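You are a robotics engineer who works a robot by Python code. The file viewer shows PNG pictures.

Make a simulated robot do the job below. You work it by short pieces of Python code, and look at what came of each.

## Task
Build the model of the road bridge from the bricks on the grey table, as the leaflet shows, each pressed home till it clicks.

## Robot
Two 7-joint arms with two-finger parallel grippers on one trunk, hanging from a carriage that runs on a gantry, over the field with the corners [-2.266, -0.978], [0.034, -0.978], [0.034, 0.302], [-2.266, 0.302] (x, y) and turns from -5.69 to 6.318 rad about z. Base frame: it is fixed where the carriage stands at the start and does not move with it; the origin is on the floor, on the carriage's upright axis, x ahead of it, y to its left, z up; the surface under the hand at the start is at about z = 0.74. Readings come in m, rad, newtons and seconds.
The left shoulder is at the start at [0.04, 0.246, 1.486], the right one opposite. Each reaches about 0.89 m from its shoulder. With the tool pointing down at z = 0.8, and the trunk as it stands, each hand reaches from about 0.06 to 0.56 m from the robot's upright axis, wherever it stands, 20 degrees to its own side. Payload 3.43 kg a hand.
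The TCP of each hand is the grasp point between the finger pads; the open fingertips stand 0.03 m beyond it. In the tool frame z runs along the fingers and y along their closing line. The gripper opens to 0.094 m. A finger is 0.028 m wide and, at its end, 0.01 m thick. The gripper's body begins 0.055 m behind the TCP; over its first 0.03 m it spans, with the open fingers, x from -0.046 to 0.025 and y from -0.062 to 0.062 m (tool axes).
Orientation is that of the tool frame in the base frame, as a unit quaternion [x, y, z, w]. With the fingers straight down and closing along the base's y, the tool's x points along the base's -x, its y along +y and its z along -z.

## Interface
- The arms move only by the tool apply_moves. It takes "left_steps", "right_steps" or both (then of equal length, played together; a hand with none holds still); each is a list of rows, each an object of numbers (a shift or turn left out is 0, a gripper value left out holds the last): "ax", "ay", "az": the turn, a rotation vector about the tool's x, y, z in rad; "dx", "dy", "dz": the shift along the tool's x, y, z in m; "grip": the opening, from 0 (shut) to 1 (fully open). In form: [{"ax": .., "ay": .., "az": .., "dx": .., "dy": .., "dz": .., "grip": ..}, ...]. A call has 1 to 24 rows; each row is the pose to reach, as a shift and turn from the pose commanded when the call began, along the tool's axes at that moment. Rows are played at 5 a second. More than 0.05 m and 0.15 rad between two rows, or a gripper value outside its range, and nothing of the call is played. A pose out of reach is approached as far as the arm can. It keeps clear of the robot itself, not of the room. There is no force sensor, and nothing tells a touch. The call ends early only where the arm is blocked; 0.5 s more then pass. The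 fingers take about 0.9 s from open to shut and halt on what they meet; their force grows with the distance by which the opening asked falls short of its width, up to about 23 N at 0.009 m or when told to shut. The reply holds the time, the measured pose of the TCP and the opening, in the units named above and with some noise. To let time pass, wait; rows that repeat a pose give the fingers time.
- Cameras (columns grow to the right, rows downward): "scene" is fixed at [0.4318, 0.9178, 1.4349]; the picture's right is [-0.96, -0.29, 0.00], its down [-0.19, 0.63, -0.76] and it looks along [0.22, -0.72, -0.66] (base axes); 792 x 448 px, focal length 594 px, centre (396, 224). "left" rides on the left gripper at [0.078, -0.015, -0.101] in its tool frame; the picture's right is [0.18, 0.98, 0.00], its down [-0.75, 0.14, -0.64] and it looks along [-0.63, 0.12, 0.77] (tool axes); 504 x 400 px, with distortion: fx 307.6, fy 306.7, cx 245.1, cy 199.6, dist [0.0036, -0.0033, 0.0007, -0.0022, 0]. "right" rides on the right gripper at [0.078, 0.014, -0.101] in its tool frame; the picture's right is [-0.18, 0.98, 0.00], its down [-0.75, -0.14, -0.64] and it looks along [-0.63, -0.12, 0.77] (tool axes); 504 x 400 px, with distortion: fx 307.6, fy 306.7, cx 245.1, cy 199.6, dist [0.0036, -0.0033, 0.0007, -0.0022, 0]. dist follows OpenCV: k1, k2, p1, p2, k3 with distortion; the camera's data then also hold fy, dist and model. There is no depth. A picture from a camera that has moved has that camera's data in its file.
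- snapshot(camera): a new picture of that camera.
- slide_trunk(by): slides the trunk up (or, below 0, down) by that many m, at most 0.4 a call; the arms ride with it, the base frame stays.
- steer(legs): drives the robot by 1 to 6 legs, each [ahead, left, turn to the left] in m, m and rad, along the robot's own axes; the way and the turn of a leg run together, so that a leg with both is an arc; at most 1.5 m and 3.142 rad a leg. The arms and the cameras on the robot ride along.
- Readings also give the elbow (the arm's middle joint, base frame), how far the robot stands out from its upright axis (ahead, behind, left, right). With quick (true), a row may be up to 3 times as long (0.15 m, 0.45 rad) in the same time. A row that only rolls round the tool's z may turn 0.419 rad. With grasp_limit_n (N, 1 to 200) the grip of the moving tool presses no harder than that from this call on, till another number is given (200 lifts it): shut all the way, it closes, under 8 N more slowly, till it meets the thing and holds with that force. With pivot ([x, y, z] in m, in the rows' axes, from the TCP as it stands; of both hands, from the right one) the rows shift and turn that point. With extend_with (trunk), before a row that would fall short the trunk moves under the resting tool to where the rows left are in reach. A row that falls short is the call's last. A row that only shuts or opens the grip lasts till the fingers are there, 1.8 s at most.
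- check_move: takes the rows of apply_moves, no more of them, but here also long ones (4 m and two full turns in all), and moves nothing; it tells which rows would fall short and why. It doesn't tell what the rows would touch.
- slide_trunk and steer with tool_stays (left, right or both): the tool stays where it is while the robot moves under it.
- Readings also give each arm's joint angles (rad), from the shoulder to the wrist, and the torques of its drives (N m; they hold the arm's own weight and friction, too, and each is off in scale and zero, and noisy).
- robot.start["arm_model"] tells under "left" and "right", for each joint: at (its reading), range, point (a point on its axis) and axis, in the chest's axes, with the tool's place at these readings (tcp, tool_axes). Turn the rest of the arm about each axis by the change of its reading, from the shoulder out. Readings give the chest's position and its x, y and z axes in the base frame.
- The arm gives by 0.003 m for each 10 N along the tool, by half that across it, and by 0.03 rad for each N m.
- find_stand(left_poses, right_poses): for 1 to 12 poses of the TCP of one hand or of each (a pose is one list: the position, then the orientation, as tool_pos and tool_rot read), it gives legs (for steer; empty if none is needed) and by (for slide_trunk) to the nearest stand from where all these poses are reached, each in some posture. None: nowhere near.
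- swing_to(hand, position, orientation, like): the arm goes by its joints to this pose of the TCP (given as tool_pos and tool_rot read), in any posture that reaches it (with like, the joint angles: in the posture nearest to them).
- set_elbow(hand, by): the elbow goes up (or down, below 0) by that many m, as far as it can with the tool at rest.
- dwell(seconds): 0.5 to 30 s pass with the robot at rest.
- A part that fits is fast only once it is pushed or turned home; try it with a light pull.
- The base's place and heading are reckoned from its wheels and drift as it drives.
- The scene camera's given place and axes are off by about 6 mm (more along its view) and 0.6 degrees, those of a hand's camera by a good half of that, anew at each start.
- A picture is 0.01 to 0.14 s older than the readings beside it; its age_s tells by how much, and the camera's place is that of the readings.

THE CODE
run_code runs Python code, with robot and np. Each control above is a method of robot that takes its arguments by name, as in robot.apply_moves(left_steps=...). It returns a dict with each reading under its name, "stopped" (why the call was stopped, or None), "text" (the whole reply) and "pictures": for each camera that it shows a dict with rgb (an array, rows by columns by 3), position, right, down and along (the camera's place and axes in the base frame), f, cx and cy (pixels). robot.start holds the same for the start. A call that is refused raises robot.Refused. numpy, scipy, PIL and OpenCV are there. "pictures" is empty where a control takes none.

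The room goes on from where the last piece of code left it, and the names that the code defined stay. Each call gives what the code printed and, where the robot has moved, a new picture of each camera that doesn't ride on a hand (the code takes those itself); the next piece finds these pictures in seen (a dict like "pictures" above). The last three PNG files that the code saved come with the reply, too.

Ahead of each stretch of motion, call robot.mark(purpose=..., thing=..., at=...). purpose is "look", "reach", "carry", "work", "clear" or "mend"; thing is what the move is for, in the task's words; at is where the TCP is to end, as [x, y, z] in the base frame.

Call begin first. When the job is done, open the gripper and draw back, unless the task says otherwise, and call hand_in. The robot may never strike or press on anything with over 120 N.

Request:
begin()

```text
The code runs in /workdir/runs/start0.
time_s: 0.0
left_tool_pos: [0.4299, 0.449, 1.014]
left_tool_rot: [0.0, 1.0, 0.0, 0.0]
left_width: 0.0943
left_joint angles: [0.126, 0.082, 0.442, 1.646, 0.089, -1.796, -0.534]
left_joint torques: [11.06, 6.66, -0.54, 8.24, -0.01, -0.02, 0.07]
left_elbow: [0.1119, 0.2838, 1.1545]
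right_tool_pos: [0.5875, -0.0681, 1.0822]
right_tool_rot: [0.0, 1.0, 0.0, 0.001]
right_width: 0.094
right_joint angles: [0.578, -0.173, -0.272, 1.192, 0.033, -1.792, 0.288]
right_joint torques: [19.58, -6.36, -0.39, 8.81, 0.27, 0.09, 0.18]
right_elbow: [0.2481, -0.1788, 1.2246]
trunk travel left (down, up): [-0.639, 0.142]
robot x, y, heading: [-0.0029, 0.0005, 0.002]
stands out: [0.636, 0.094, 0.51, 0.312]
chest position: [0.0001, -0.0002, 1.4866]
chest axes: [[1.0, 0.0, 0.0], [0.0, 1.0, 0.0], [0.0, 0.0, 1.0]]
at 0 s; pictures: scene
```

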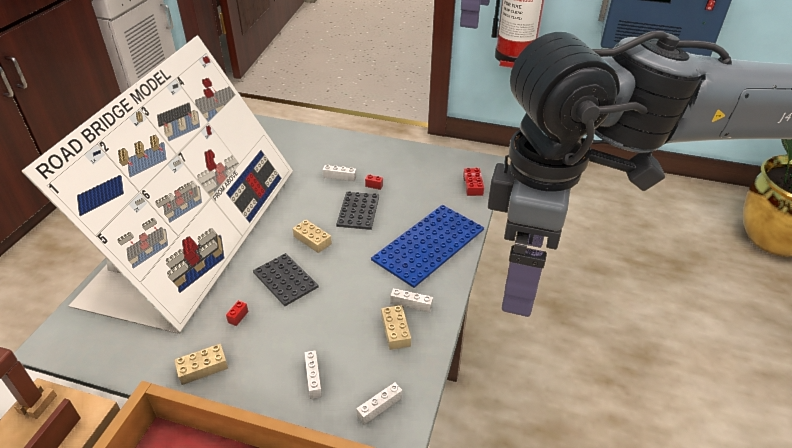

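```python
import numpy as np, cv2, json
from PIL import Image
print({k:(v if k not in('pictures',) else list(v)) for k,v in robot.start.items() if k!='text'})
P={}
for c in ['scene','left','right']:
    r=robot.snapshot(camera=c); p=r['pictures'][c]; P[c]=p
    print(c,{k:v for k,v in p.items() if k!='rgb'})
im=Image.fromarray(P['scene']['rgb'])
im.crop((10,20,310,340)).resize((1200,1280),Image.LANCZOS).save('leaf.png')
Image.fromarray(np.hstack([P['left']['rgb'],P['right']['rgb']])).save('hands.png')
im.crop((160,140,510,440)).resize((1400,1200),Image.LANCZOS).save('bricks.png')
```

```text
{'stopped': None, 'time_s': 0.0, 'left_tool_pos': [0.4299, 0.449, 1.014], 'left_tool_rot': [0.0, 1.0, 0.0, 0.0], 'left_width': 0.0943, 'left_joint angles': [0.126, 0.082, 0.442, 1.646, 0.089, -1.796, -0.534], 'left_joint torques': [11.06, 6.66, -0.54, 8.24, -0.01, -0.02, 0.07], 'left_elbow': [0.1119, 0.2838, 1.1545], 'right_tool_pos': [0.5875, -0.0681, 1.0822], 'right_tool_rot': [0.0, 1.0, 0.0, 0.001], 'right_width': 0.094, 'right_joint angles': [0.578, -0.173, -0.272, 1.192, 0.033, -1.792, 0.288], 'right_joint torques': [19.58, -6.36, -0.39, 8.81, 0.27, 0.09, 0.18], 'right_elbow': [0.2481, -0.1788, 1.2246], 'trunk travel left (down, up)': [-0.639, 0.142], 'robot x, y, heading': [-0.0029, 0.0005, 0.002], 'stands out': [0.636, 0.094, 0.51, 0.312], 'chest position': [0.0001, -0.0002, 1.4866], 'chest axes': [[1.0, 0.0, 0.0], [0.0, 1.0, 0.0], [0.0, 0.0, 1.0]], 'pictures': ['scene', 'right', 'left'], 'arm_model': {'left': {'at': [0.12514, 0.08151, 0.44209, 1.64637, 0.08849, -1.79525, -0.53477], 'range': [[-1.15192, 2.96706], [-0.40143, 2.56563], [-2.56563, 2.56563], [0.03491, 2.51327], [-1.46608, 1.46608], [-2.00713, 2.00713], [-3.00197, 3.00197]], 'point': [[0.04, 0.1732, 0.0], [0.04, 0.2462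, 0.0], [0.0526, 0.2545, -0.1005], [0.1101, 0.2871, -0.3304], [0.3653, 0.4092, -0.2981], [0.4308, 0.4481, -0.2807], [0.4308, 0.4481, -0.3357]], 'axis': [[0.0, -1.0, 0.0], [0.9922, 0.0, 0.1248], [-0.1244, -0.0815, 0.9889], [0.4336, -0.9009, -0.0197], [-0.1915, -0.1135, 0.9749], [0.5097, -0.8603, 0.0], [0.0, 0.0, 1.0]], 'slides': [False, False, False, False, False, False, False], 'tcp': [0.4308, 0.4481, -0.4707], 'tool_axes': [[-1.0, 0.0, 0.0], [0.0, 1.0, 0.0], [0.0, 0.0, -1.0]]}, 'right': {'at': [0.57753, -0.17279, -0.27175, 1.19223, 0.03299, -1.79228, 0.28833], 'range': [[-1.15192, 2.96706], [-0.40143, 2.56563], [-2.56563, 2.56563], [0.03491, 2.51327], [-1.46608, 1.46608], [-2.00713, 2.00713], [-3.00197, 3.00197]], 'point': [[0.04, -0.1732, 0.0], [0.04, -0.2462, 0.0], [0.0947, -0.2287, -0.0839], [0.2467, -0.1797, -0.262], [0.5152, -0.0902, -0.2303], [0.5882, -0.0685, -0.2132], [0.5883, -0.0686, -0.2682]], 'axis': [[0.0, -1.0, 0.0], [-0.8378, 0.0, -0.5459], [0.5378, 0.1718, -0.8254], [0.3152, -0.949, 0.0078], [0.2108, 0.062, -0.9756], [0.2845, -0.9587, 0.0005], [0.0001, -0.0005, -1.0]], 'slides': [False, False, False, False, False, False, False], 'tcp': [0.5883, -0.0686, -0.4032], 'tool_axes': [[-1.0, 0.0, -0.0001], [0.0, 1.0, -0.0005], [0.0001, -0.0005, -1.0]]}}}
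scene {'position': array([0.4318, 0.9178, 1.4349]), 'right': array([-0.9583, -0.2857,  0.    ]), 'down': array([-0.1872,  0.628 , -0.7554]), 'along': array([ 0.2158, -0.7239, -0.6553]), 'f': 594.2, 'cx': 396.0, 'cy': 224.0, 'age_s': 0.083}
left {'position': array([0.3539, 0.4332, 1.1159]), 'right': array([-1.845e-01,  9.828e-01, -3.000e-04]), 'down': array([0.753 , 0.1416, 0.6426]), 'along': array([ 0.6316,  0.1184, -0.7662]), 'f': 307.6, 'cx': 245.1, 'cy': 199.6, 'fy': 306.7, 'dist': array([ 0.0036, -0.0033,  0.0007, -0.0022,  0.    ]), 'model': 'radial', 'age_s': 0.031}
right {'position': array([ 0.5103, -0.0544,  1.1843]), 'right': array([1.846e-01, 9.828e-01, 4.000e-04]), 'down': array([ 0.7542, -0.1419,  0.6412]), 'along': array([ 0.6301, -0.118 , -0.7675]), 'f': 307.6, 'cx': 245.1, 'cy': 199.6, 'fy': 306.7, 'dist': array([ 0.0036, -0.0033,  0.0007, -0.0022,  0.    ]), 'model': 'radial', 'age_s': 0.046}
at 0 s; pictures: leaf.png, hands.png, bricks.png
```

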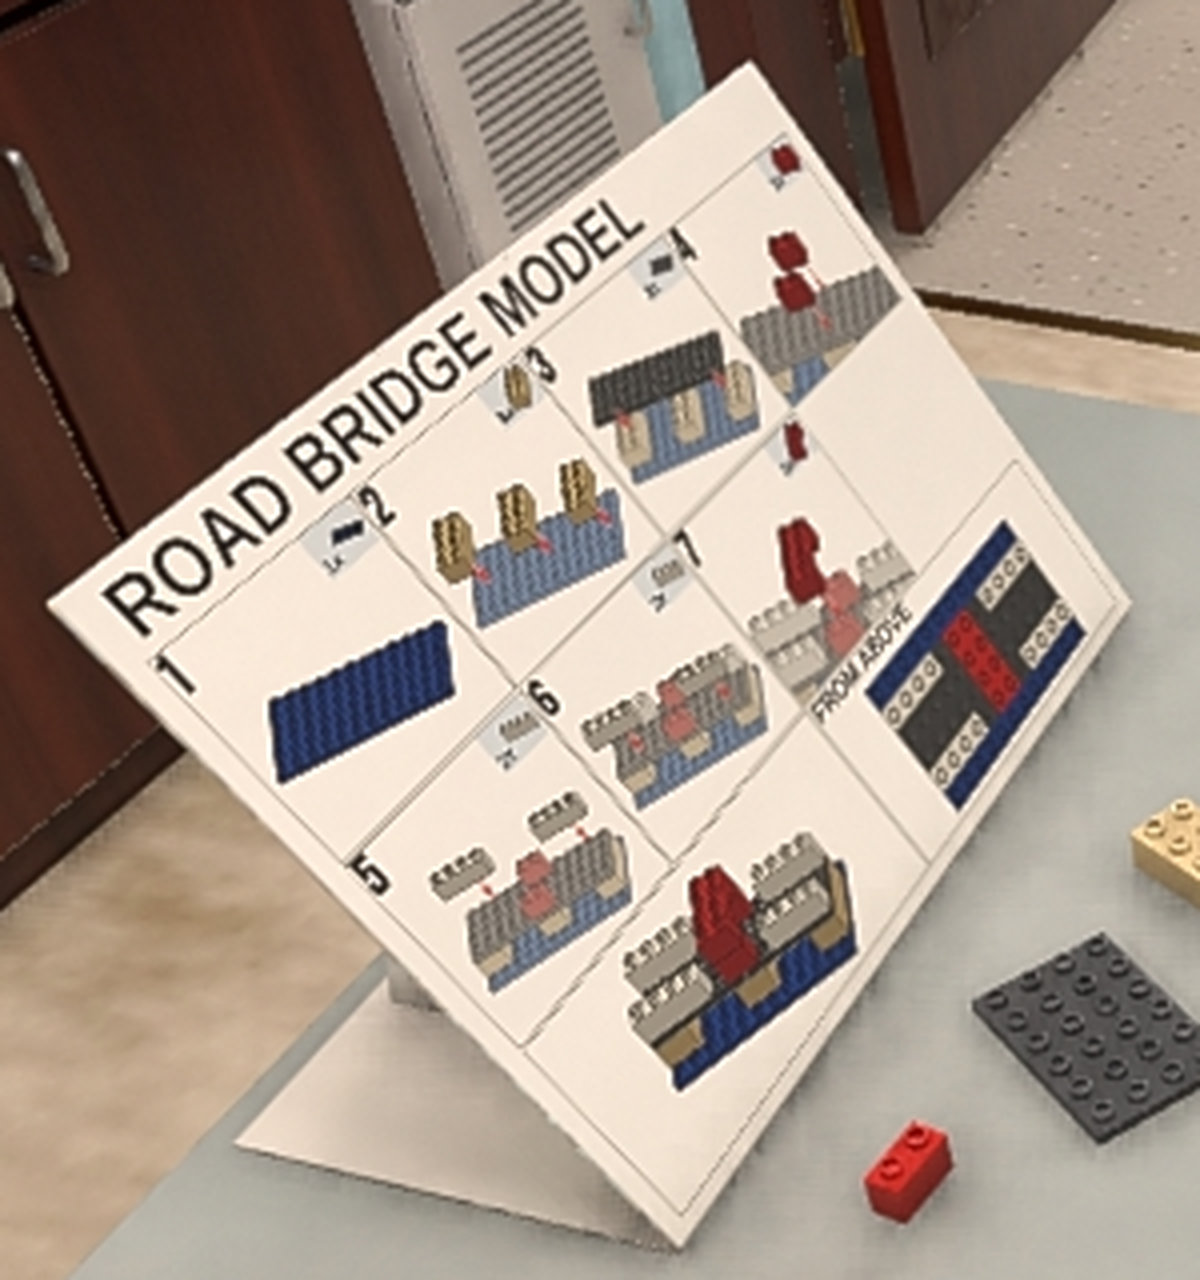

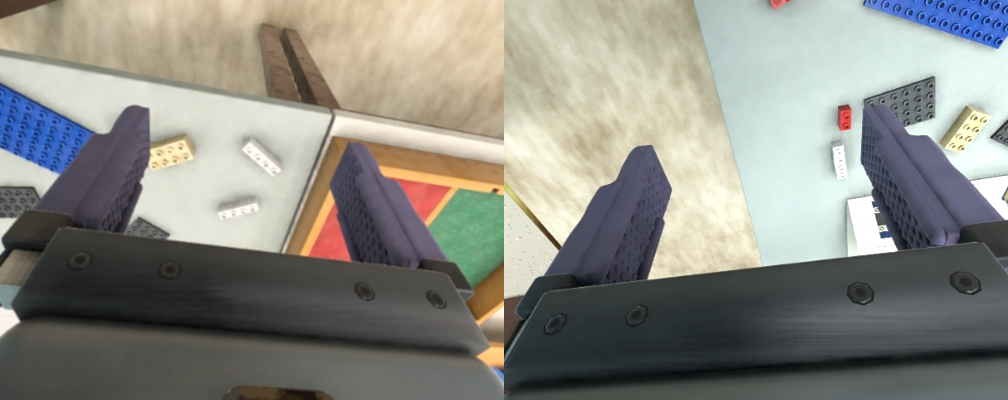

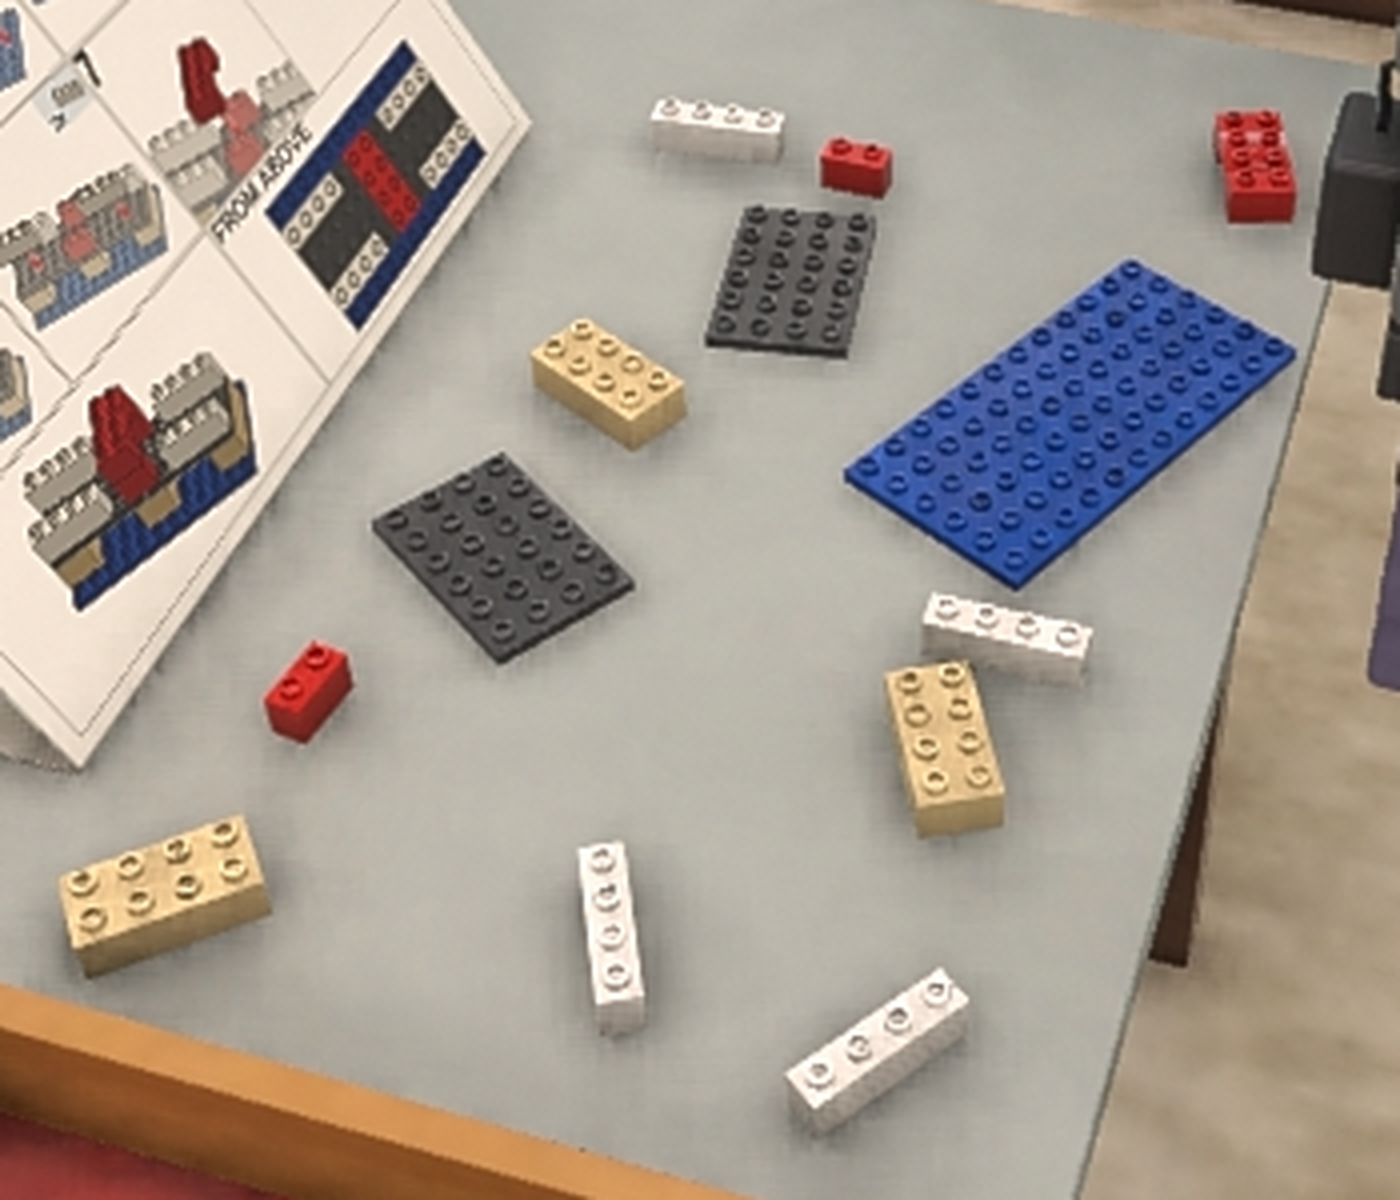

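```python
def avg(cam,n=8):
    ps=[robot.snapshot(camera=cam)['pictures'][cam] for _ in range(n)]
    p=dict(ps[-1]); p['rgb']=np.mean([q['rgb'].astype(np.float32) for q in ps],0)
    for k in ['position','right','down','along']: p[k]=np.mean([q[k] for q in ps],0)
    return p
def u8(a): return np.clip(a,0,255).astype(np.uint8)
S0=avg('scene',12)
def camR(p):
    R=np.array([p['right'],p['down'],p['along']],float)
    U,_,Vt=np.linalg.svd(R); return U@Vt
def Kd(p):
    return np.array([[p['f'],0,p['cx']],[0,p.get('fy',p['f']),p['cy']],[0,0,1.]]), np.array(p.get('dist',np.zeros(5)),float)
def proj(p,X):
    X=np.asarray(X,float); sh=X.shape[:-1]
    Xc=(X.reshape(-1,3)-p['position'])@camR(p).T
    K,d=Kd(p); x=Xc[:,0]/Xc[:,2]; y=Xc[:,1]/Xc[:,2]; r2=x*x+y*y
    rad=1+d[0]*r2+d[1]*r2*r2+d[4]*r2**3
    xd=x*rad+2*d[2]*x*y+d[3]*(r2+2*x*x); yd=y*rad+d[2]*(r2+2*y*y)+2*d[3]*x*y
    return np.stack([K[0,0]*xd+K[0,2],K[1,1]*yd+K[1,2]],-1).reshape(sh+(2,))
def ray(p,uv):
    K,d=Kd(p); uv=np.asarray(uv,float).reshape(-1,1,2)
    n=cv2.undistortPoints(uv,K,d).reshape(-1,2)
    return np.c_[n,np.ones(len(n))]@camR(p)
def hit(p,uv,z):
    r=ray(p,uv); t=(z-p['position'][2])/r[:,2]
    return p['position']+r*t[:,None]
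def ortho(p,x0,x1,y0,y1,z,res=0.0005):
    # up = +x, left = +y
    xs=np.arange(x1,x0,-res); ys=np.arange(y1,y0,-res)
    X,Y=np.meshgrid(xs,ys,indexing='ij')
    uv=proj(p,np.stack([X,Y,np.full_like(X,z)],-1)).astype(np.float32)
    return u8(cv2.remap(np.asarray(p['rgb'],np.float32),uv[...,0],uv[...,1],cv2.INTER_CUBIC))
def grid(img,x0,x1,y0,y1,res,step=0.05):
    img=img.copy()
    for x in np.arange(np.ceil(x0/step)*step,x1,step):
        v=int((x1-x)/res); cv2.line(img,(0,v),(12,v),(255,255,0),1); cv2.putText(img,'%.2f'%x,(14,v+4),0,0.4,(255,255,0),1)
    for y in np.arange(np.ceil(y0/step)*step,y1,step):
        u=int((y1-y)/res); cv2.line(img,(u,0),(u,12),(255,255,0),1); cv2.putText(img,'%.2f'%y,(u-14,24),0,0.4,(255,255,0),1)
    return img
o=ortho(S0,0.2,0.95,-0.25,0.65,0.75,0.0007)
Image.fromarray(grid(o,0.2,0.95,-0.25,0.65,0.0007)).save('top.png')
src=np.float32([[22.2,170.3],[197.3,35.3],[292.8,170.5],[180.5,331.5]])-0.4
W,H=1600,1130
M=cv2.getPerspectiveTransform(src,np.float32([[0,0],[W,0],[W,H],[0,H]]))
Image.fromarray(u8(cv2.warpPerspective(S0['rgb'],M,(W,H),flags=cv2.INTER_LANCZOS4))).save('leaf.png')
```

```text
at 0 s; pictures: top.png, leaf.png
```

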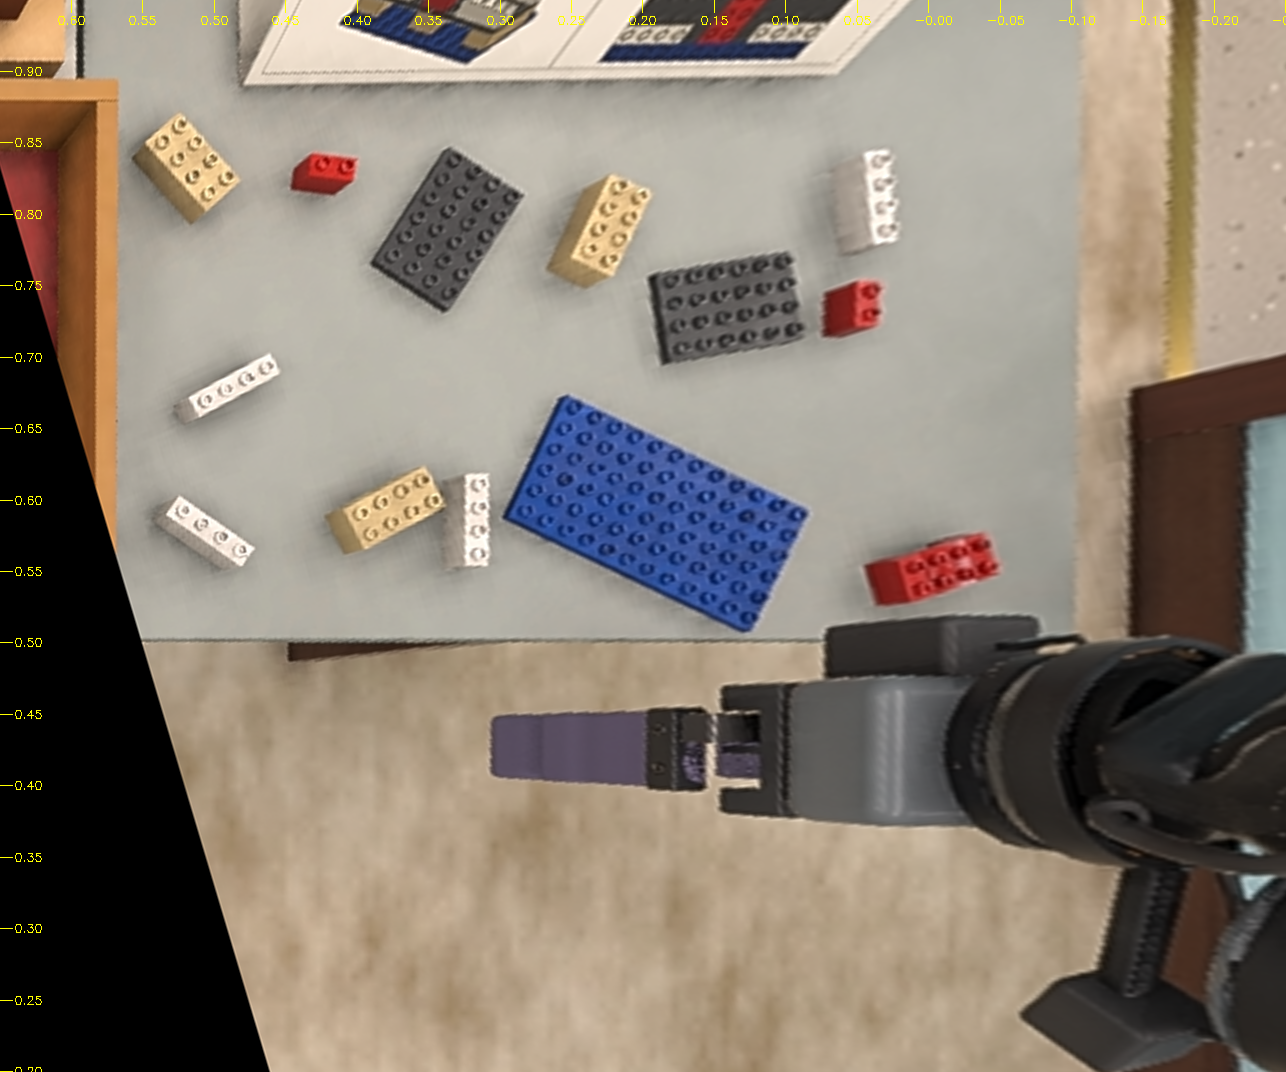

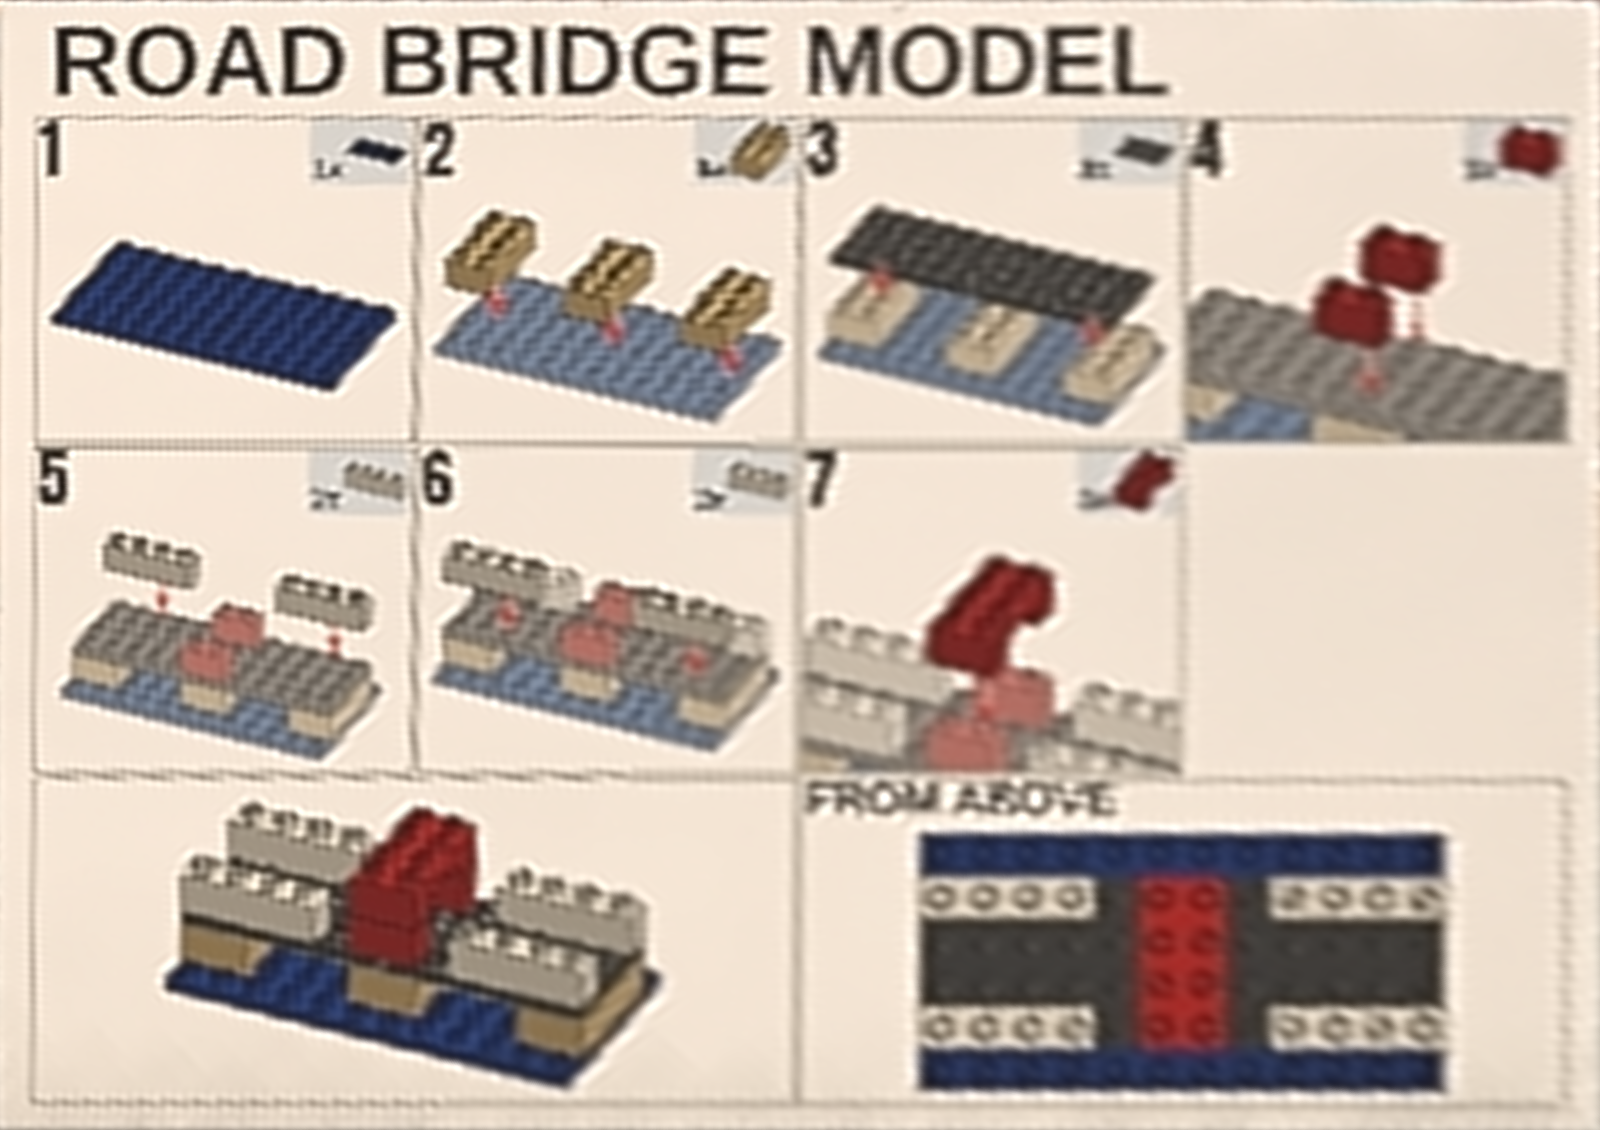

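```python
from scipy.spatial.transform import Rotation as Rot, Slerp
from scipy.optimize import least_squares
rs=[robot.snapshot(camera='left') for _ in range(10)]
print([k for k in rs[0]])
for r in rs: print(r.get('left_tool_pos'),r.get('left_tool_rot'),r.get('left_width'),r['pictures']['left']['position'],r.get('time_s'))
print(rs[0]['text'])
# rough places from the enlarged crop (x4 from 160,140): top face corners
def c4(pts): return (np.array(pts,float)+0.5)/4+np.array([160,140])-0.5
tops={'blue':([[845,472],[1132,260],[1297,350],[1018,580]],0.7464),
'D1':([[373,519],[503,453],[634,581],[503,654]],0.7464),
'D2':([[744,208],[877,214],[846,347],[706,340]],0.7464),
'tA':([[884,672],[968,662],[1003,795],[917,806]],0.7592),
'tB':([[531,353],[583,321],[686,385],[635,418]],0.7592),
'tC':([[58,878],[244,816],[270,882],[84,948]],0.7592),
'R1':([[265,702],[318,641],[351,657],[301,718]],0.7592),
'R2':([[826,140],[893,146],[889,168],[821,160]],0.7592),
'W1':([[930,593],[1092,627],[1086,653],[922,618]],0.7592),
'W2':([[578,847],[622,842],[643,999],[596,1004]],0.7592),
'W3':([[787,1074],[944,969],[970,1000],[813,1108]],0.7592),
'W4':([[656,99],[786,111],[782,133],[651,120]],0.7592),
'arch':([[1217,114],[1281,113],[1295,190],[1228,191]],0.7592)}
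rough={}
for k,(pts,z) in tops.items():
    X=hit(S0,c4(pts),z); e1=(X[1]-X[0]+X[2]-X[3])/2; e2=(X[3]-X[0]+X[2]-X[1])/2
    L=e1 if np.linalg.norm(e1)>np.linalg.norm(e2) else e2
    a=(np.degrees(np.arctan2(L[1],L[0]))+90)%180-90
    rough[k]=(X.mean(0)[:2],a); print(k,X.mean(0).round(4),round(a,1),np.linalg.norm(e1).round(4),np.linalg.norm(e2).round(4))
print('wall',hit(S0,[[450,138],[600,158],[740,185]],0), 'pot',hit(S0,[[770,245]],0))
for z in [0.78,0.8,0.82]: print('tray',z,hit(S0,[[142,383],[370,446]],z))
```

```text
['stopped', 'text', 'taken', 'pictures']
None None None [0.3539 0.4332 1.1159] None
None None None [0.3539 0.4332 1.1159] None
None None None [0.3539 0.4332 1.1159] None
None None None [0.3539 0.4332 1.1159] None
None None None [0.3539 0.4332 1.1159] None
None None None [0.3539 0.4332 1.1159] None
None None None [0.3539 0.4332 1.1159] None
None None None [0.3539 0.4332 1.1159] None
None None None [0.3539 0.4332 1.1159] None
None None None [0.3539 0.4332 1.1159] None
taken
blue [0.5909 0.1855 0.7464] 64.2 0.1878 0.0932
D1 [0.7918 0.3322 0.7464] -32.7 0.0607 0.096
D2 [0.7373 0.1354 0.7464] -80.1 0.0626 0.0956
tA [0.5927 0.3817 0.7592] -62.1 0.0313 0.0635
tB [0.7867 0.232  0.7592] -23.8 0.0288 0.0639
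tC [0.83   0.5205 0.7592] 41.5 0.0631 0.0324
R1 [0.8259 0.425  0.7592] 82.7 0.0325 0.0164
R2 [0.7329 0.0551 0.7592] 6.8 0.0328 0.0168
W1 [0.5845 0.3236 0.7592] 0.7 0.0642 0.0134
W2 [0.6772 0.4922 0.7592] -61.5 0.0153 0.0645
W3 [0.5759 0.5087 0.7592] 54.8 0.0636 0.0148
W4 [0.8071 0.0452 0.7592] 7.4 0.065 0.0179
arch [ 0.5515 -0.0008  0.7592] -73.5 0.0313 0.0616
wall [[ 0.84130146 -1.29184148  0.        ]
 [ 0.19973797 -1.32154605  0.        ]
 [-0.34214765 -1.28650665  0.        ]] pot [[-3.97159561e-01 -9.36904216e-01 -2.22044605e-16]]
tray 0.78 [[0.87126419 0.58651462 0.78      ]
 [0.56298588 0.58474977 0.78      ]]
tray 0.8 [[0.85784338 0.59663175 0.8       ]
 [0.55897959 0.59492079 0.8       ]]
tray 0.82 [[0.84442258 0.60674888 0.82      ]
 [0.5549733  0.60509182 0.82      ]]
at 0 s; pictures: none, as the robot has not moved
```

```python
AM=robot.start['arm_model']
def fk(q,h='left'):
    m=AM[h]; R=np.eye(3); t=np.zeros(3); pts=[]
    for i in range(7):
        p=np.array(m['point'][i]); a=np.array(m['axis'][i]); a=a/np.linalg.norm(a)
        pts.append(R@p+t)
        Ri=Rot.from_rotvec(a*(q[i]-m['at'][i])).as_matrix()
        t=t+R@(p-Ri@p); R=R@Ri
    return R@np.array(m['tcp'])+t, R@np.array(m['tool_axes']).T, np.array(pts)
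def Rz(a): return Rot.from_euler('z',a,degrees=True).as_matrix()
R0=np.diag([-1.,1,-1])
def Rtool(psi): return Rz(psi)@R0
def ik(pos,R,stand,q0,h='left'):
    x,y,hd,z=stand; Rc=Rz(hd); pl=Rc.T@(np.array(pos)-[x,y,z]); Rl=Rc.T@R
    lo,hi=np.array(AM[h]['range']).T
    def f(q):
        p,Rq,_=fk(q,h); return np.r_[(p-pl)*10,Rot.from_matrix(Rq@Rl.T).as_rotvec(),0.01*(q-q0),0.01*(q-(lo+hi)/2)/(hi-lo)]
    s=least_squares(f,np.clip(q0,lo+.03,hi-.03),bounds=(lo+.02,hi-.02))
    p,Rq,pts=fk(s.x,h)
    return s.x,np.linalg.norm(p-pl),np.minimum(s.x-lo,hi-s.x).min(),Rc@pts[3]+[x,y,z]
psis={'tA':-62,'tB':-24,'tC':41,'D1':-33,'D2':100,'R1':83,'R2':7,'W1':0,'W2':118,'W3':55,'W4':7,'arch':16}
for stand in [(0.03,0.15,-55,1.25),(0.03,0.15,-65,1.28),(0.03,0.2,-75,1.3)]:
    print(stand)
    q0=np.array(AM['left']['at'])
    for k,(xy,a) in list(rough.items())+[('b2',rough['blue'])]:
        psi=psis.get(k,64 if k=='blue' else -26)
        out=[]
        for z in [0.772,0.90]:
            q,e,mg,el=ik([*xy,z],Rtool(psi),stand,q0); out.append((round(e,4),round(mg,2)))
        print(' ',k,out,q.round(2),el.round(2))
poses=[[*rough[k][0],0.772,*Rot.from_matrix(Rtool(psis[k])).as_quat()] for k in psis]
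r=robot.find_stand(left_poses=[[float(v) for v in p] for p in poses]); print(r)
```

```text
(0.03, 0.15, -55, 1.25)
  blue [(np.float64(0.0), np.float64(0.16)), (np.float64(0.0048), np.float64(0.02))] [-0.08 -0.07  0.74  2.26  0.   -1.99  1.33] [0.25 0.26 0.91]
  D1 [(np.float64(0.0), np.float64(0.35)), (np.float64(0.0), np.float64(0.02))] [ 0.25  0.48  1.    1.45  0.08 -1.98 -0.77] [0.45 0.29 0.97]
  D2 [(np.float64(0.0), np.float64(0.25)), (np.float64(0.0025), np.float64(0.02))] [ 0.28  0.24  0.67  1.69  0.01 -1.99  1.99] [0.4  0.22 0.95]
  tA [(np.float64(0.0), np.float64(0.21)), (np.float64(0.0048), np.float64(0.02))] [-0.02 -0.06  1.31  2.22 -0.   -1.99 -1.43] [0.26 0.26 0.91]
  tB [(np.float64(0.0), np.float64(0.33)), (np.float64(0.0006), np.float64(0.02))] [ 0.32  0.39  0.84  1.5   0.01 -1.99 -0.37] [0.44 0.25 0.97]
  tC [(np.float64(0.0), np.float64(0.42)), (np.float64(0.0), np.float64(0.23))] [ 0.21  0.84  1.18  0.9   0.42 -1.77 -0.05] [0.51 0.37 1.05]
  R1 [(np.float64(0.0), np.float64(0.53)), (np.float64(0.0), np.float64(0.1))] [ 0.22  0.74  0.91  1.08  0.77 -1.91  0.58] [0.5  0.34 1.03]
  R2 [(np.float64(0.0), np.float64(0.31)), (np.float64(0.0014), np.float64(0.02))] [ 0.39  0.23  0.51  1.58  0.01 -1.99  0.52] [0.42 0.19 0.96]
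  W1 [(np.float64(0.0), np.float64(0.2)), (np.float64(0.0047), np.float64(0.02))] [-0.06 -0.12  1.15  2.29  0.   -1.99 -0.2 ] [0.24 0.26 0.91]
  W2 [(np.float64(0.0), np.float64(0.23)), (np.float64(0.003), np.float64(0.02))] [ 0.03  0.32  1.46  1.76  0.01 -1.99  1.55] [0.37 0.32 0.94]
  W3 [(np.float64(0.0), np.float64(0.19)), (np.float64(0.0045), np.float64(0.02))] [-0.01  0.08  1.62  2.06  0.   -1.99  0.3 ] [0.3  0.29 0.91]
  W4 [(np.float64(0.0), np.float64(0.48)), (np.float64(0.0), np.float64(0.11))] [ 0.6   0.41  0.33  1.17  0.42 -1.89  0.18] [0.49 0.18 1.01]
  arch [(np.float64(0.0), np.float64(0.19)), (np.float64(0.0046), np.float64(0.02))] [ 0.04  0.01  0.24  2.11  0.   -1.99  1.  ] [0.29 0.23 0.91]
  b2 [(np.float64(0.0), np.float64(0.2)), (np.float64(0.0048), np.float64(0.02))] [-0.08 -0.07  0.74  2.26  0.   -1.99 -0.24] [0.25 0.26 0.91]
(0.03, 0.15, -65, 1.28)
  blue [(np.float64(0.0), np.float64(0.25)), (np.float64(0.0024), np.float64(0.02))] [-0.09 -0.14  1.02  2.24  0.01 -1.99  1.21] [0.24 0.22 0.94]
  D1 [(np.float64(0.0), np.float64(0.42)), (np.float64(0.0), np.float64(0.08))] [ 0.1   0.47  1.3   1.44  0.09 -1.93 -0.85] [0.45 0.26 0.99]
  D2 [(np.float64(0.0), np.float64(0.25)), (np.float64(0.0006), np.float64(0.02))] [ 0.17  0.25  0.92  1.7   0.04 -1.99  1.9 ] [0.4  0.2  0.97]
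  tA [(np.float64(0.0), np.float64(0.29)), (np.float64(0.0025), np.float64(0.02))] [ 0.   -0.05  1.6   2.12  0.   -1.99 -1.55] [0.28 0.22 0.94]
  tB [(np.float64(0.0), np.float64(0.39)), (np.float64(0.0), np.float64(0.05))] [ 0.14  0.42  1.06  1.52  0.2  -1.95 -0.57] [0.44 0.23 0.99]
  tC [(np.float64(0.0023), np.float64(0.15)), (np.float64(0.0), np.float64(0.33))] [-0.04  0.87  1.57  0.8   0.38 -1.68 -0.1 ] [0.52 0.34 1.08]
  R1 [(np.float64(0.0), np.float64(0.62)), (np.float64(0.0), np.float64(0.18))] [ 0.03  0.74  1.26  1.03  0.78 -1.82  0.48] [0.5  0.31 1.05]
  R2 [(np.float64(0.0), np.float64(0.36)), (np.float64(0.0), np.float64(0.02))] [ 0.22  0.29  0.69  1.63  0.19 -1.99  0.35] [0.41 0.18 0.97]
  W1 [(np.float64(0.0), np.float64(0.25)), (np.float64(0.0025), np.float64(0.02))] [-0.02 -0.14  1.46  2.21  0.   -1.99 -0.33] [0.25 0.21 0.94]
  W2 [(np.float64(0.0), np.float64(0.02)), (np.float64(0.0051), np.float64(0.02))] [-1.13  0.58  1.37  1.5  -1.45 -0.37 -2.59] [0.36 0.52 1.16]
  W3 [(np.float64(0.0), np.float64(0.29)), (np.float64(0.002), np.float64(0.02))] [-0.04  0.12  1.89  1.92  0.01 -1.99  0.2 ] [0.32 0.27 0.95]
  W4 [(np.float64(0.0), np.float64(0.5)), (np.float64(0.0), np.float64(0.12))] [ 0.39  0.46  0.58  1.27  0.46 -1.88  0.11] [0.48 0.16 1.02]
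  arch [(np.float64(0.0), np.float64(0.26)), (np.float64(0.0025), np.float64(0.02))] [-0.06 -0.03  0.47  2.14  0.   -1.99  0.94] [0.28 0.21 0.94]
  b2 [(np.float64(0.0), np.float64(0.26)), (np.float64(0.0024), np.float64(0.02))] [-0.09 -0.14  1.03  2.24  0.   -1.99 -0.35] [0.24 0.22 0.94]
(0.03, 0.2, -75, 1.3)
  blue [(np.float64(0.0), np.float64(0.31)), (np.float64(0.0009), np.float64(0.02))] [-0.08 -0.16  1.17  2.2   0.02 -1.99  1.23] [0.25 0.23 0.96]
  D1 [(np.float64(0.0), np.float64(0.46)), (np.float64(0.0), np.float64(0.12))] [ 0.    0.44  1.47  1.45  0.12 -1.89 -0.86] [0.45 0.27 1.01]
  D2 [(np.float64(0.0), np.float64(0.23)), (np.float64(0.0), np.float64(0.02))] [-0.    0.35  0.9   1.66  0.56 -1.99  1.61] [0.42 0.24 0.99]
  tA [(np.float64(0.0), np.float64(0.28)), (np.float64(0.001), np.float64(0.02))] [ 0.01 -0.07  1.77  2.1   0.   -1.99 -1.54] [0.28 0.23 0.96]
  tB [(np.float64(0.0), np.float64(0.44)), (np.float64(0.0), np.float64(0.09))] [ 0.05  0.39  1.23  1.52  0.23 -1.92 -0.58] [0.44 0.24 1.  ]
  tC [(np.float64(0.0023), np.float64(0.15)), (np.float64(0.0), np.float64(0.35))] [-0.21  0.79  1.82  0.84  0.39 -1.66 -0.1 ] [0.52 0.34 1.09]
  R1 [(np.float64(0.0), np.float64(0.64)), (np.float64(0.0), np.float64(0.21))] [-0.1   0.69  1.49  1.05  0.79 -1.79  0.47] [0.5  0.31 1.06]
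  R2 [(np.float64(0.0), np.float64(0.42)), (np.float64(0.0), np.float64(0.04))] [ 0.11  0.36  0.74  1.59  0.51 -1.96  0.17] [0.43 0.21 0.99]
  W1 [(np.float64(0.0), np.float64(0.2)), (np.float64(0.0009), np.float64(0.02))] [ 0.   -0.16  1.61  2.18  0.01 -1.99 -0.32] [0.26 0.22 0.96]
  W2 [(np.float64(0.0), np.float64(0.02)), (np.float64(0.0041), np.float64(0.02))] [-1.13  0.41  1.42  1.5  -1.45 -0.4  -2.6 ] [0.37 0.53 1.17]
  W3 [(np.float64(0.0), np.float64(0.35)), (np.float64(0.0005), np.float64(0.02))] [-0.06  0.09  2.06  1.9   0.03 -1.99  0.18] [0.32 0.27 0.97]
  W4 [(np.float64(0.0), np.float64(0.55)), (np.float64(0.0), np.float64(0.16))] [ 0.3   0.49  0.75  1.26  0.5  -1.84  0.09] [0.48 0.17 1.03]
  arch [(np.float64(0.0), np.float64(0.32)), (np.float64(0.001), np.float64(0.02))] [-0.06 -0.03  0.61  2.09  0.01 -1.99  0.96] [0.29 0.22 0.96]
  b2 [(np.float64(0.0), np.float64(0.21)), (np.float64(0.0009), np.float64(0.02))] [-0.07 -0.16  1.17  2.2   0.01 -1.99 -0.33] [0.25 0.23 0.96]
{'stopped': None, 'text': 'legs: [[0.0338, 0.15, 0.0], [0.0, 0.0, -1.047]]\nby: -0.5', 'legs': [[0.0338, 0.15, 0.0], [0.0, 0.0, -1.047]], 'by': -0.5, 'pictures': {}}
at 0 s; pictures: scene
```

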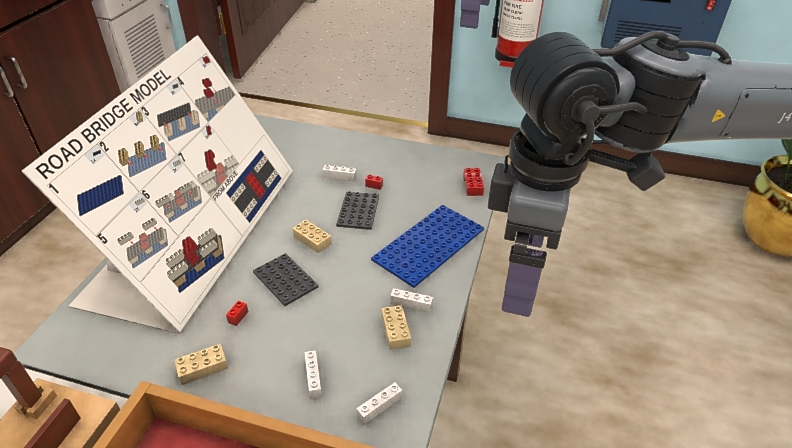

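```python
import time
def ik2(pos,R,stand,q0,h='left'):
    x,y,hd,z=stand; Rc=Rz(hd); pl=Rc.T@(np.array(pos)-[x,y,z]); Rl=Rc.T@R
    lo,hi=np.array(AM[h]['range']).T
    def f(q):
        p,Rq,_=fk(q,h); mg=np.minimum(q-lo,hi-q)[:6]
        return np.r_[(p-pl)*30,3*Rot.from_matrix(Rq@Rl.T).as_rotvec(),0.2*np.maximum(0,0.45-mg),0.02*q[4],0.003*(q-q0)]
    s=least_squares(f,q0,max_nfev=25)
    p,Rq,pts=fk(s.x,h)
    return s.x,np.linalg.norm(p-pl),np.minimum(s.x-lo,hi-s.x)[:6].min(),Rc@pts[3]+[x,y,z]
tests=[([0.83,0.52,0.775],41),([0.807,0.045,0.775],7),([0.59,0.185,0.87],64),([0.625,0.257,0.86],64),([0.585,0.324,0.85],0),([0.576,0.51,0.85],55),([0.59,0.38,0.85],-62)]
t=time.time()
for stand in [(0.03,0.25,-60,1.33),(0.03,0.25,-70,1.33),(0.03,0.29,-60,1.33),(0.03,0.29,-50,1.30),(0.03,0.29,-60,1.36),(0.03,0.29,-70,1.36)]:
    out=[]
    for pos,psi in tests:
        q,e,mg,el=ik2(pos,Rtool(psi),stand,np.array([0.1,0.2,1.1,1.7,0,-1.8,0.]))
        out.append('%.4f/%.2f/q4=%.2f'%(e,mg,q[3]))
    print(stand,out)
print(time.time()-t)
```

```text
(0.03, 0.25, -60, 1.33) ['0.0001/0.38/q4=0.41', '0.0043/0.16/q4=0.20', '0.0000/0.15/q4=1.93', '0.0000/0.18/q4=1.87', '0.0000/0.20/q4=1.97', '0.0000/0.21/q4=1.89', '0.0000/0.19/q4=1.95']
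(0.03, 0.25, -70, 1.33) ['0.0002/0.32/q4=0.35', '0.0000/0.49/q4=0.52', '0.0000/0.15/q4=2.00', '0.0000/0.18/q4=1.92', '0.0000/0.18/q4=1.99', '0.0000/0.21/q4=1.85', '0.0000/0.19/q4=1.96']
(0.03, 0.29, -60, 1.33) ['0.0000/0.54/q4=0.58', '0.0097/0.15/q4=0.19', '0.0000/0.16/q4=1.87', '0.0000/0.19/q4=1.84', '0.0000/0.20/q4=1.97', '0.0000/0.20/q4=1.93', '0.0000/0.20/q4=1.96']
(0.03, 0.29, -50, 1.3) ['0.0000/0.63/q4=0.66', '0.0155/0.15/q4=0.18', '0.0000/0.09/q4=1.81', '0.0000/0.12/q4=1.81', '0.0000/0.13/q4=1.97', '0.0000/0.12/q4=1.99', '0.0000/0.12/q4=1.99']
(0.03, 0.29, -60, 1.36) ['0.0008/0.21/q4=0.25', '0.0161/0.15/q4=0.18', '0.0000/0.24/q4=1.80', '0.0000/0.27/q4=1.77', '0.0000/0.28/q4=1.88', '0.0000/0.27/q4=1.83', '0.0000/0.27/q4=1.87']
(0.03, 0.29, -70, 1.36) ['0.0009/0.21/q4=0.25', '0.0065/0.15/q4=0.19', '0.0000/0.23/q4=1.88', '0.0000/0.26/q4=1.83', '0.0000/0.26/q4=1.90', '0.0000/0.27/q4=1.82', '0.0000/0.26/q4=1.88']
2.918675184249878
at 0 s; pictures: none, as the robot has not moved
```

```python
LOG=[]
def brief(r):
    print('t',r.get('time_s'),'pos',r.get('left_tool_pos'),'rot',r.get('left_tool_rot'),'w',r.get('left_width'),'stopped',r.get('stopped'))
    print('   q',r.get('left_joint angles'),'tq',r.get('left_joint torques'),'chest',r.get('chest position'))
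th=np.radians(-68); V=np.array([[np.sin(th)/th,-(1-np.cos(th))/th],[(1-np.cos(th))/th,np.sin(th)/th]])
a,l=np.linalg.solve(V,[0.028,0.24])
robot.mark(purpose='reach',thing='first tan pier brick',at=[0.593,0.382,0.778])
r=robot.steer(legs=[[float(a),float(l),float(th)]]); print(r['text']); last=r
```

```text
time_s: 3.5
left_tool_pos: [0.6061, 0.0226, 1.015]
left_tool_rot: [0.547, 0.837, 0.0, 0.0]
left_width: 0.0943
left_joint angles: [0.126, 0.082, 0.442, 1.646, 0.089, -1.796, -0.534]
left_joint torques: [10.85, 6.81, -0.77, 8.39, -0.05, 0.01, 0.05]
left_elbow: [0.3302, 0.2481, 1.1535]
right_tool_pos: [0.1963, -0.3281, 1.0825]
right_tool_rot: [0.548, 0.837, 0.0, 0.0]
right_width: 0.094
right_joint angles: [0.578, -0.173, -0.272, 1.192, 0.033, -1.792, 0.288]
right_joint torques: [19.9, -5.97, -0.42, 8.61, 0.29, 0.06, 0.18]
right_elbow: [-0.0419, -0.0622, 1.2223]
trunk travel left (down, up): [-0.639, 0.142]
robot x, y, heading: [0.0268, 0.2398, -1.158]
stands out: [0.636, 0.094, 0.51, 0.313]
chest position: [0.0218, 0.2381, 1.4856]
chest axes: [[0.401, -0.9161, 0.0], [0.9161, 0.401, -0.0001], [0.0001, 0.0001, 1.0]]
at 3 s; pictures: scene
```

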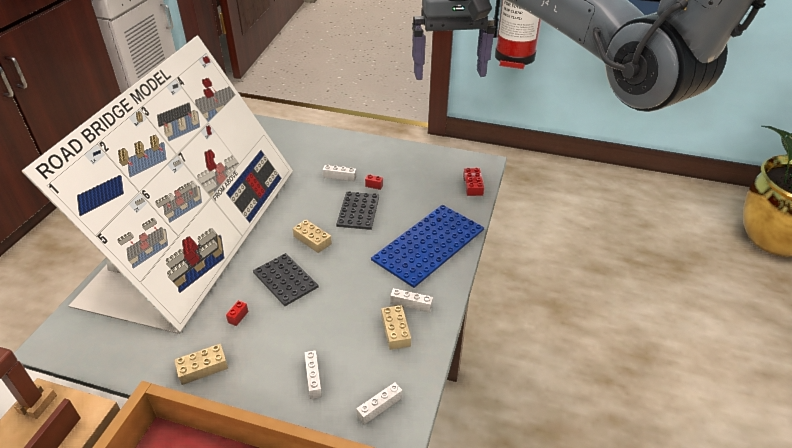

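```python
class C: pass
cmd=C(); cmd.p=np.array([0.6061,0.0226,1.015]); cmd.R=Rtool(np.degrees(-1.158)); cmd.g=1.0
def psi_of(R): return np.degrees(np.arctan2(-R[1,0],-R[0,0]))
cmd.psi=psi_of(cmd.R)
def rows_for(poses):
    rows=[]
    for p,R,g in poses:
        d=cmd.R.T@(np.array(p)-cmd.p); a=Rot.from_matrix(cmd.R.T@R).as_rotvec()
        rows.append(dict(dx=float(d[0]),dy=float(d[1]),dz=float(d[2]),ax=float(a[0]),ay=float(a[1]),az=float(a[2]),grip=float(g)))
    return rows
def play(poses,show=True,**kw):
    global last
    r=robot.apply_moves(left_steps=rows_for(poses),**kw); last=r
    cmd.p=np.array(poses[-1][0],float); cmd.R=poses[-1][1]; cmd.g=poses[-1][2]
    cmd.psi=cmd.psi+((psi_of(cmd.R)-cmd.psi+180)%360-180)
    LOG.append((cmd.p.copy(),cmd.R.copy(),{k:v for k,v in r.items() if k!='pictures'}))
    if show:
        brief(r); Rm=Rot.from_quat(r['left_tool_rot']).as_matrix()
        print('   meas-cmd mm',((np.array(r['left_tool_pos'])-cmd.p)*1000).round(1),'deg',np.degrees(Rot.from_matrix(Rm@cmd.R.T).as_rotvec()).round(2))
    if r['stopped']: print('STOPPED',r['text'])
    return r
def path(way,psi=None,grip=None,vmax=0.04,wmax=0.13,gspan=(0.0,0.8),rspan=(0.0,1.0),nmin=3,rad=0.03):
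    """smooth path from the commanded pose through the corner points in way; yaw and grip change on the way"""
    pts=[cmd.p]+[np.array(w,float) for w in way]; dense=[pts[0]]
    for i in range(1,len(pts)-1):
        a,b,c=pts[i-1],pts[i],pts[i+1]; la,lc=np.linalg.norm(a-b),np.linalg.norm(c-b)
        s=b+(a-b)*min(rad/la,0.5); e=b+(c-b)*min(rad/lc,0.5)
        dense+=list(np.linspace(dense[-1],s,20)[1:])+[(1-t)**2*s+2*t*(1-t)*b+t*t*e for t in np.linspace(0,1,20)[1:]]
    dense+=list(np.linspace(dense[-1],pts[-1],20)[1:]); dense=np.array(dense)
    L=np.r_[0,np.cumsum(np.linalg.norm(np.diff(dense,axis=0),axis=1))]+np.arange(len(dense))*1e-12
    psi=cmd.psi if psi is None else psi; grip=cmd.g if grip is None else grip
    def ease(t):
        t=np.clip(t,0,1); k=0.25; v=1/(1-k)
        return np.where(t<k,v*t*t/(2*k),np.where(t>1-k,1-v*(1-t)**2/(2*k),v*(t-k/2)))
    n=int(max(nmin,np.ceil(L[-1]*1.334/vmax),np.ceil(abs(np.radians(psi-cmd.psi))*1.334/wmax/(rspan[1]-rspan[0]))))
    assert n<=24,n
    out=[]
    for t in np.arange(1,n+1)/n:
        s=ease(t)*L[-1]; p=np.array([np.interp(s,L,dense[:,k]) for k in range(3)])
        a=cmd.psi+(psi-cmd.psi)*ease((t-rspan[0])/(rspan[1]-rspan[0]))
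        g=cmd.g+(grip-cmd.g)*np.clip((t-gspan[0])/(gspan[1]-gspan[0]),0,1)
        out.append((p,Rtool(a),g))
    return out
VIEWS={}
def look(name,n=6,scene=False):
    p=avg('left',n); p['tool_pos']=np.array(last['left_tool_pos']); p['tool_R']=Rot.from_quat(last['left_tool_rot']).as_matrix()
    p['cmd_p']=cmd.p.copy(); p['cmd_R']=cmd.R.copy(); p['w']=last['left_width']; p['q']=np.array(last['left_joint angles']); p['chest']=np.array(last['chest position'])
    if scene: p['scene']=avg('scene',n)
    VIEWS[name]=p; return p
def show(p,fn='hand.png',box=None,s=3):
    im=Image.fromarray(u8(p['rgb']))
    if box: im=im.crop(box)
    im.resize((im.width*s,im.height*s),Image.BICUBIC).save(fn)
po=path([[0.593,0.382,1.015]],psi=-62)
print(robot.check_move(left_steps=rows_for(po))['text'])
r=play(po); print(r['pictures'].keys())
v=look('a0'); show(v,box=(0,0,504,280))
```

```text
every row is in reach
t 6.2 pos [0.5947, 0.3795, 1.0157] rot [0.517, 0.856, 0.001, 0.0] w 0.0943 stopped None
   q [-0.033, -0.14, 1.384, 1.962, 0.03, -1.82, -1.344] tq [0.64, 9.01, -0.72, 8.27, -0.15, 0.14, 0.13] chest [0.022, 0.2384, 1.4856]
   meas-cmd mm [ 1.7 -2.5  0.7] deg [ 0.1  -0.06 -0.26]
dict_keys([])
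at 6 s; pictures: scene, hand.png
```

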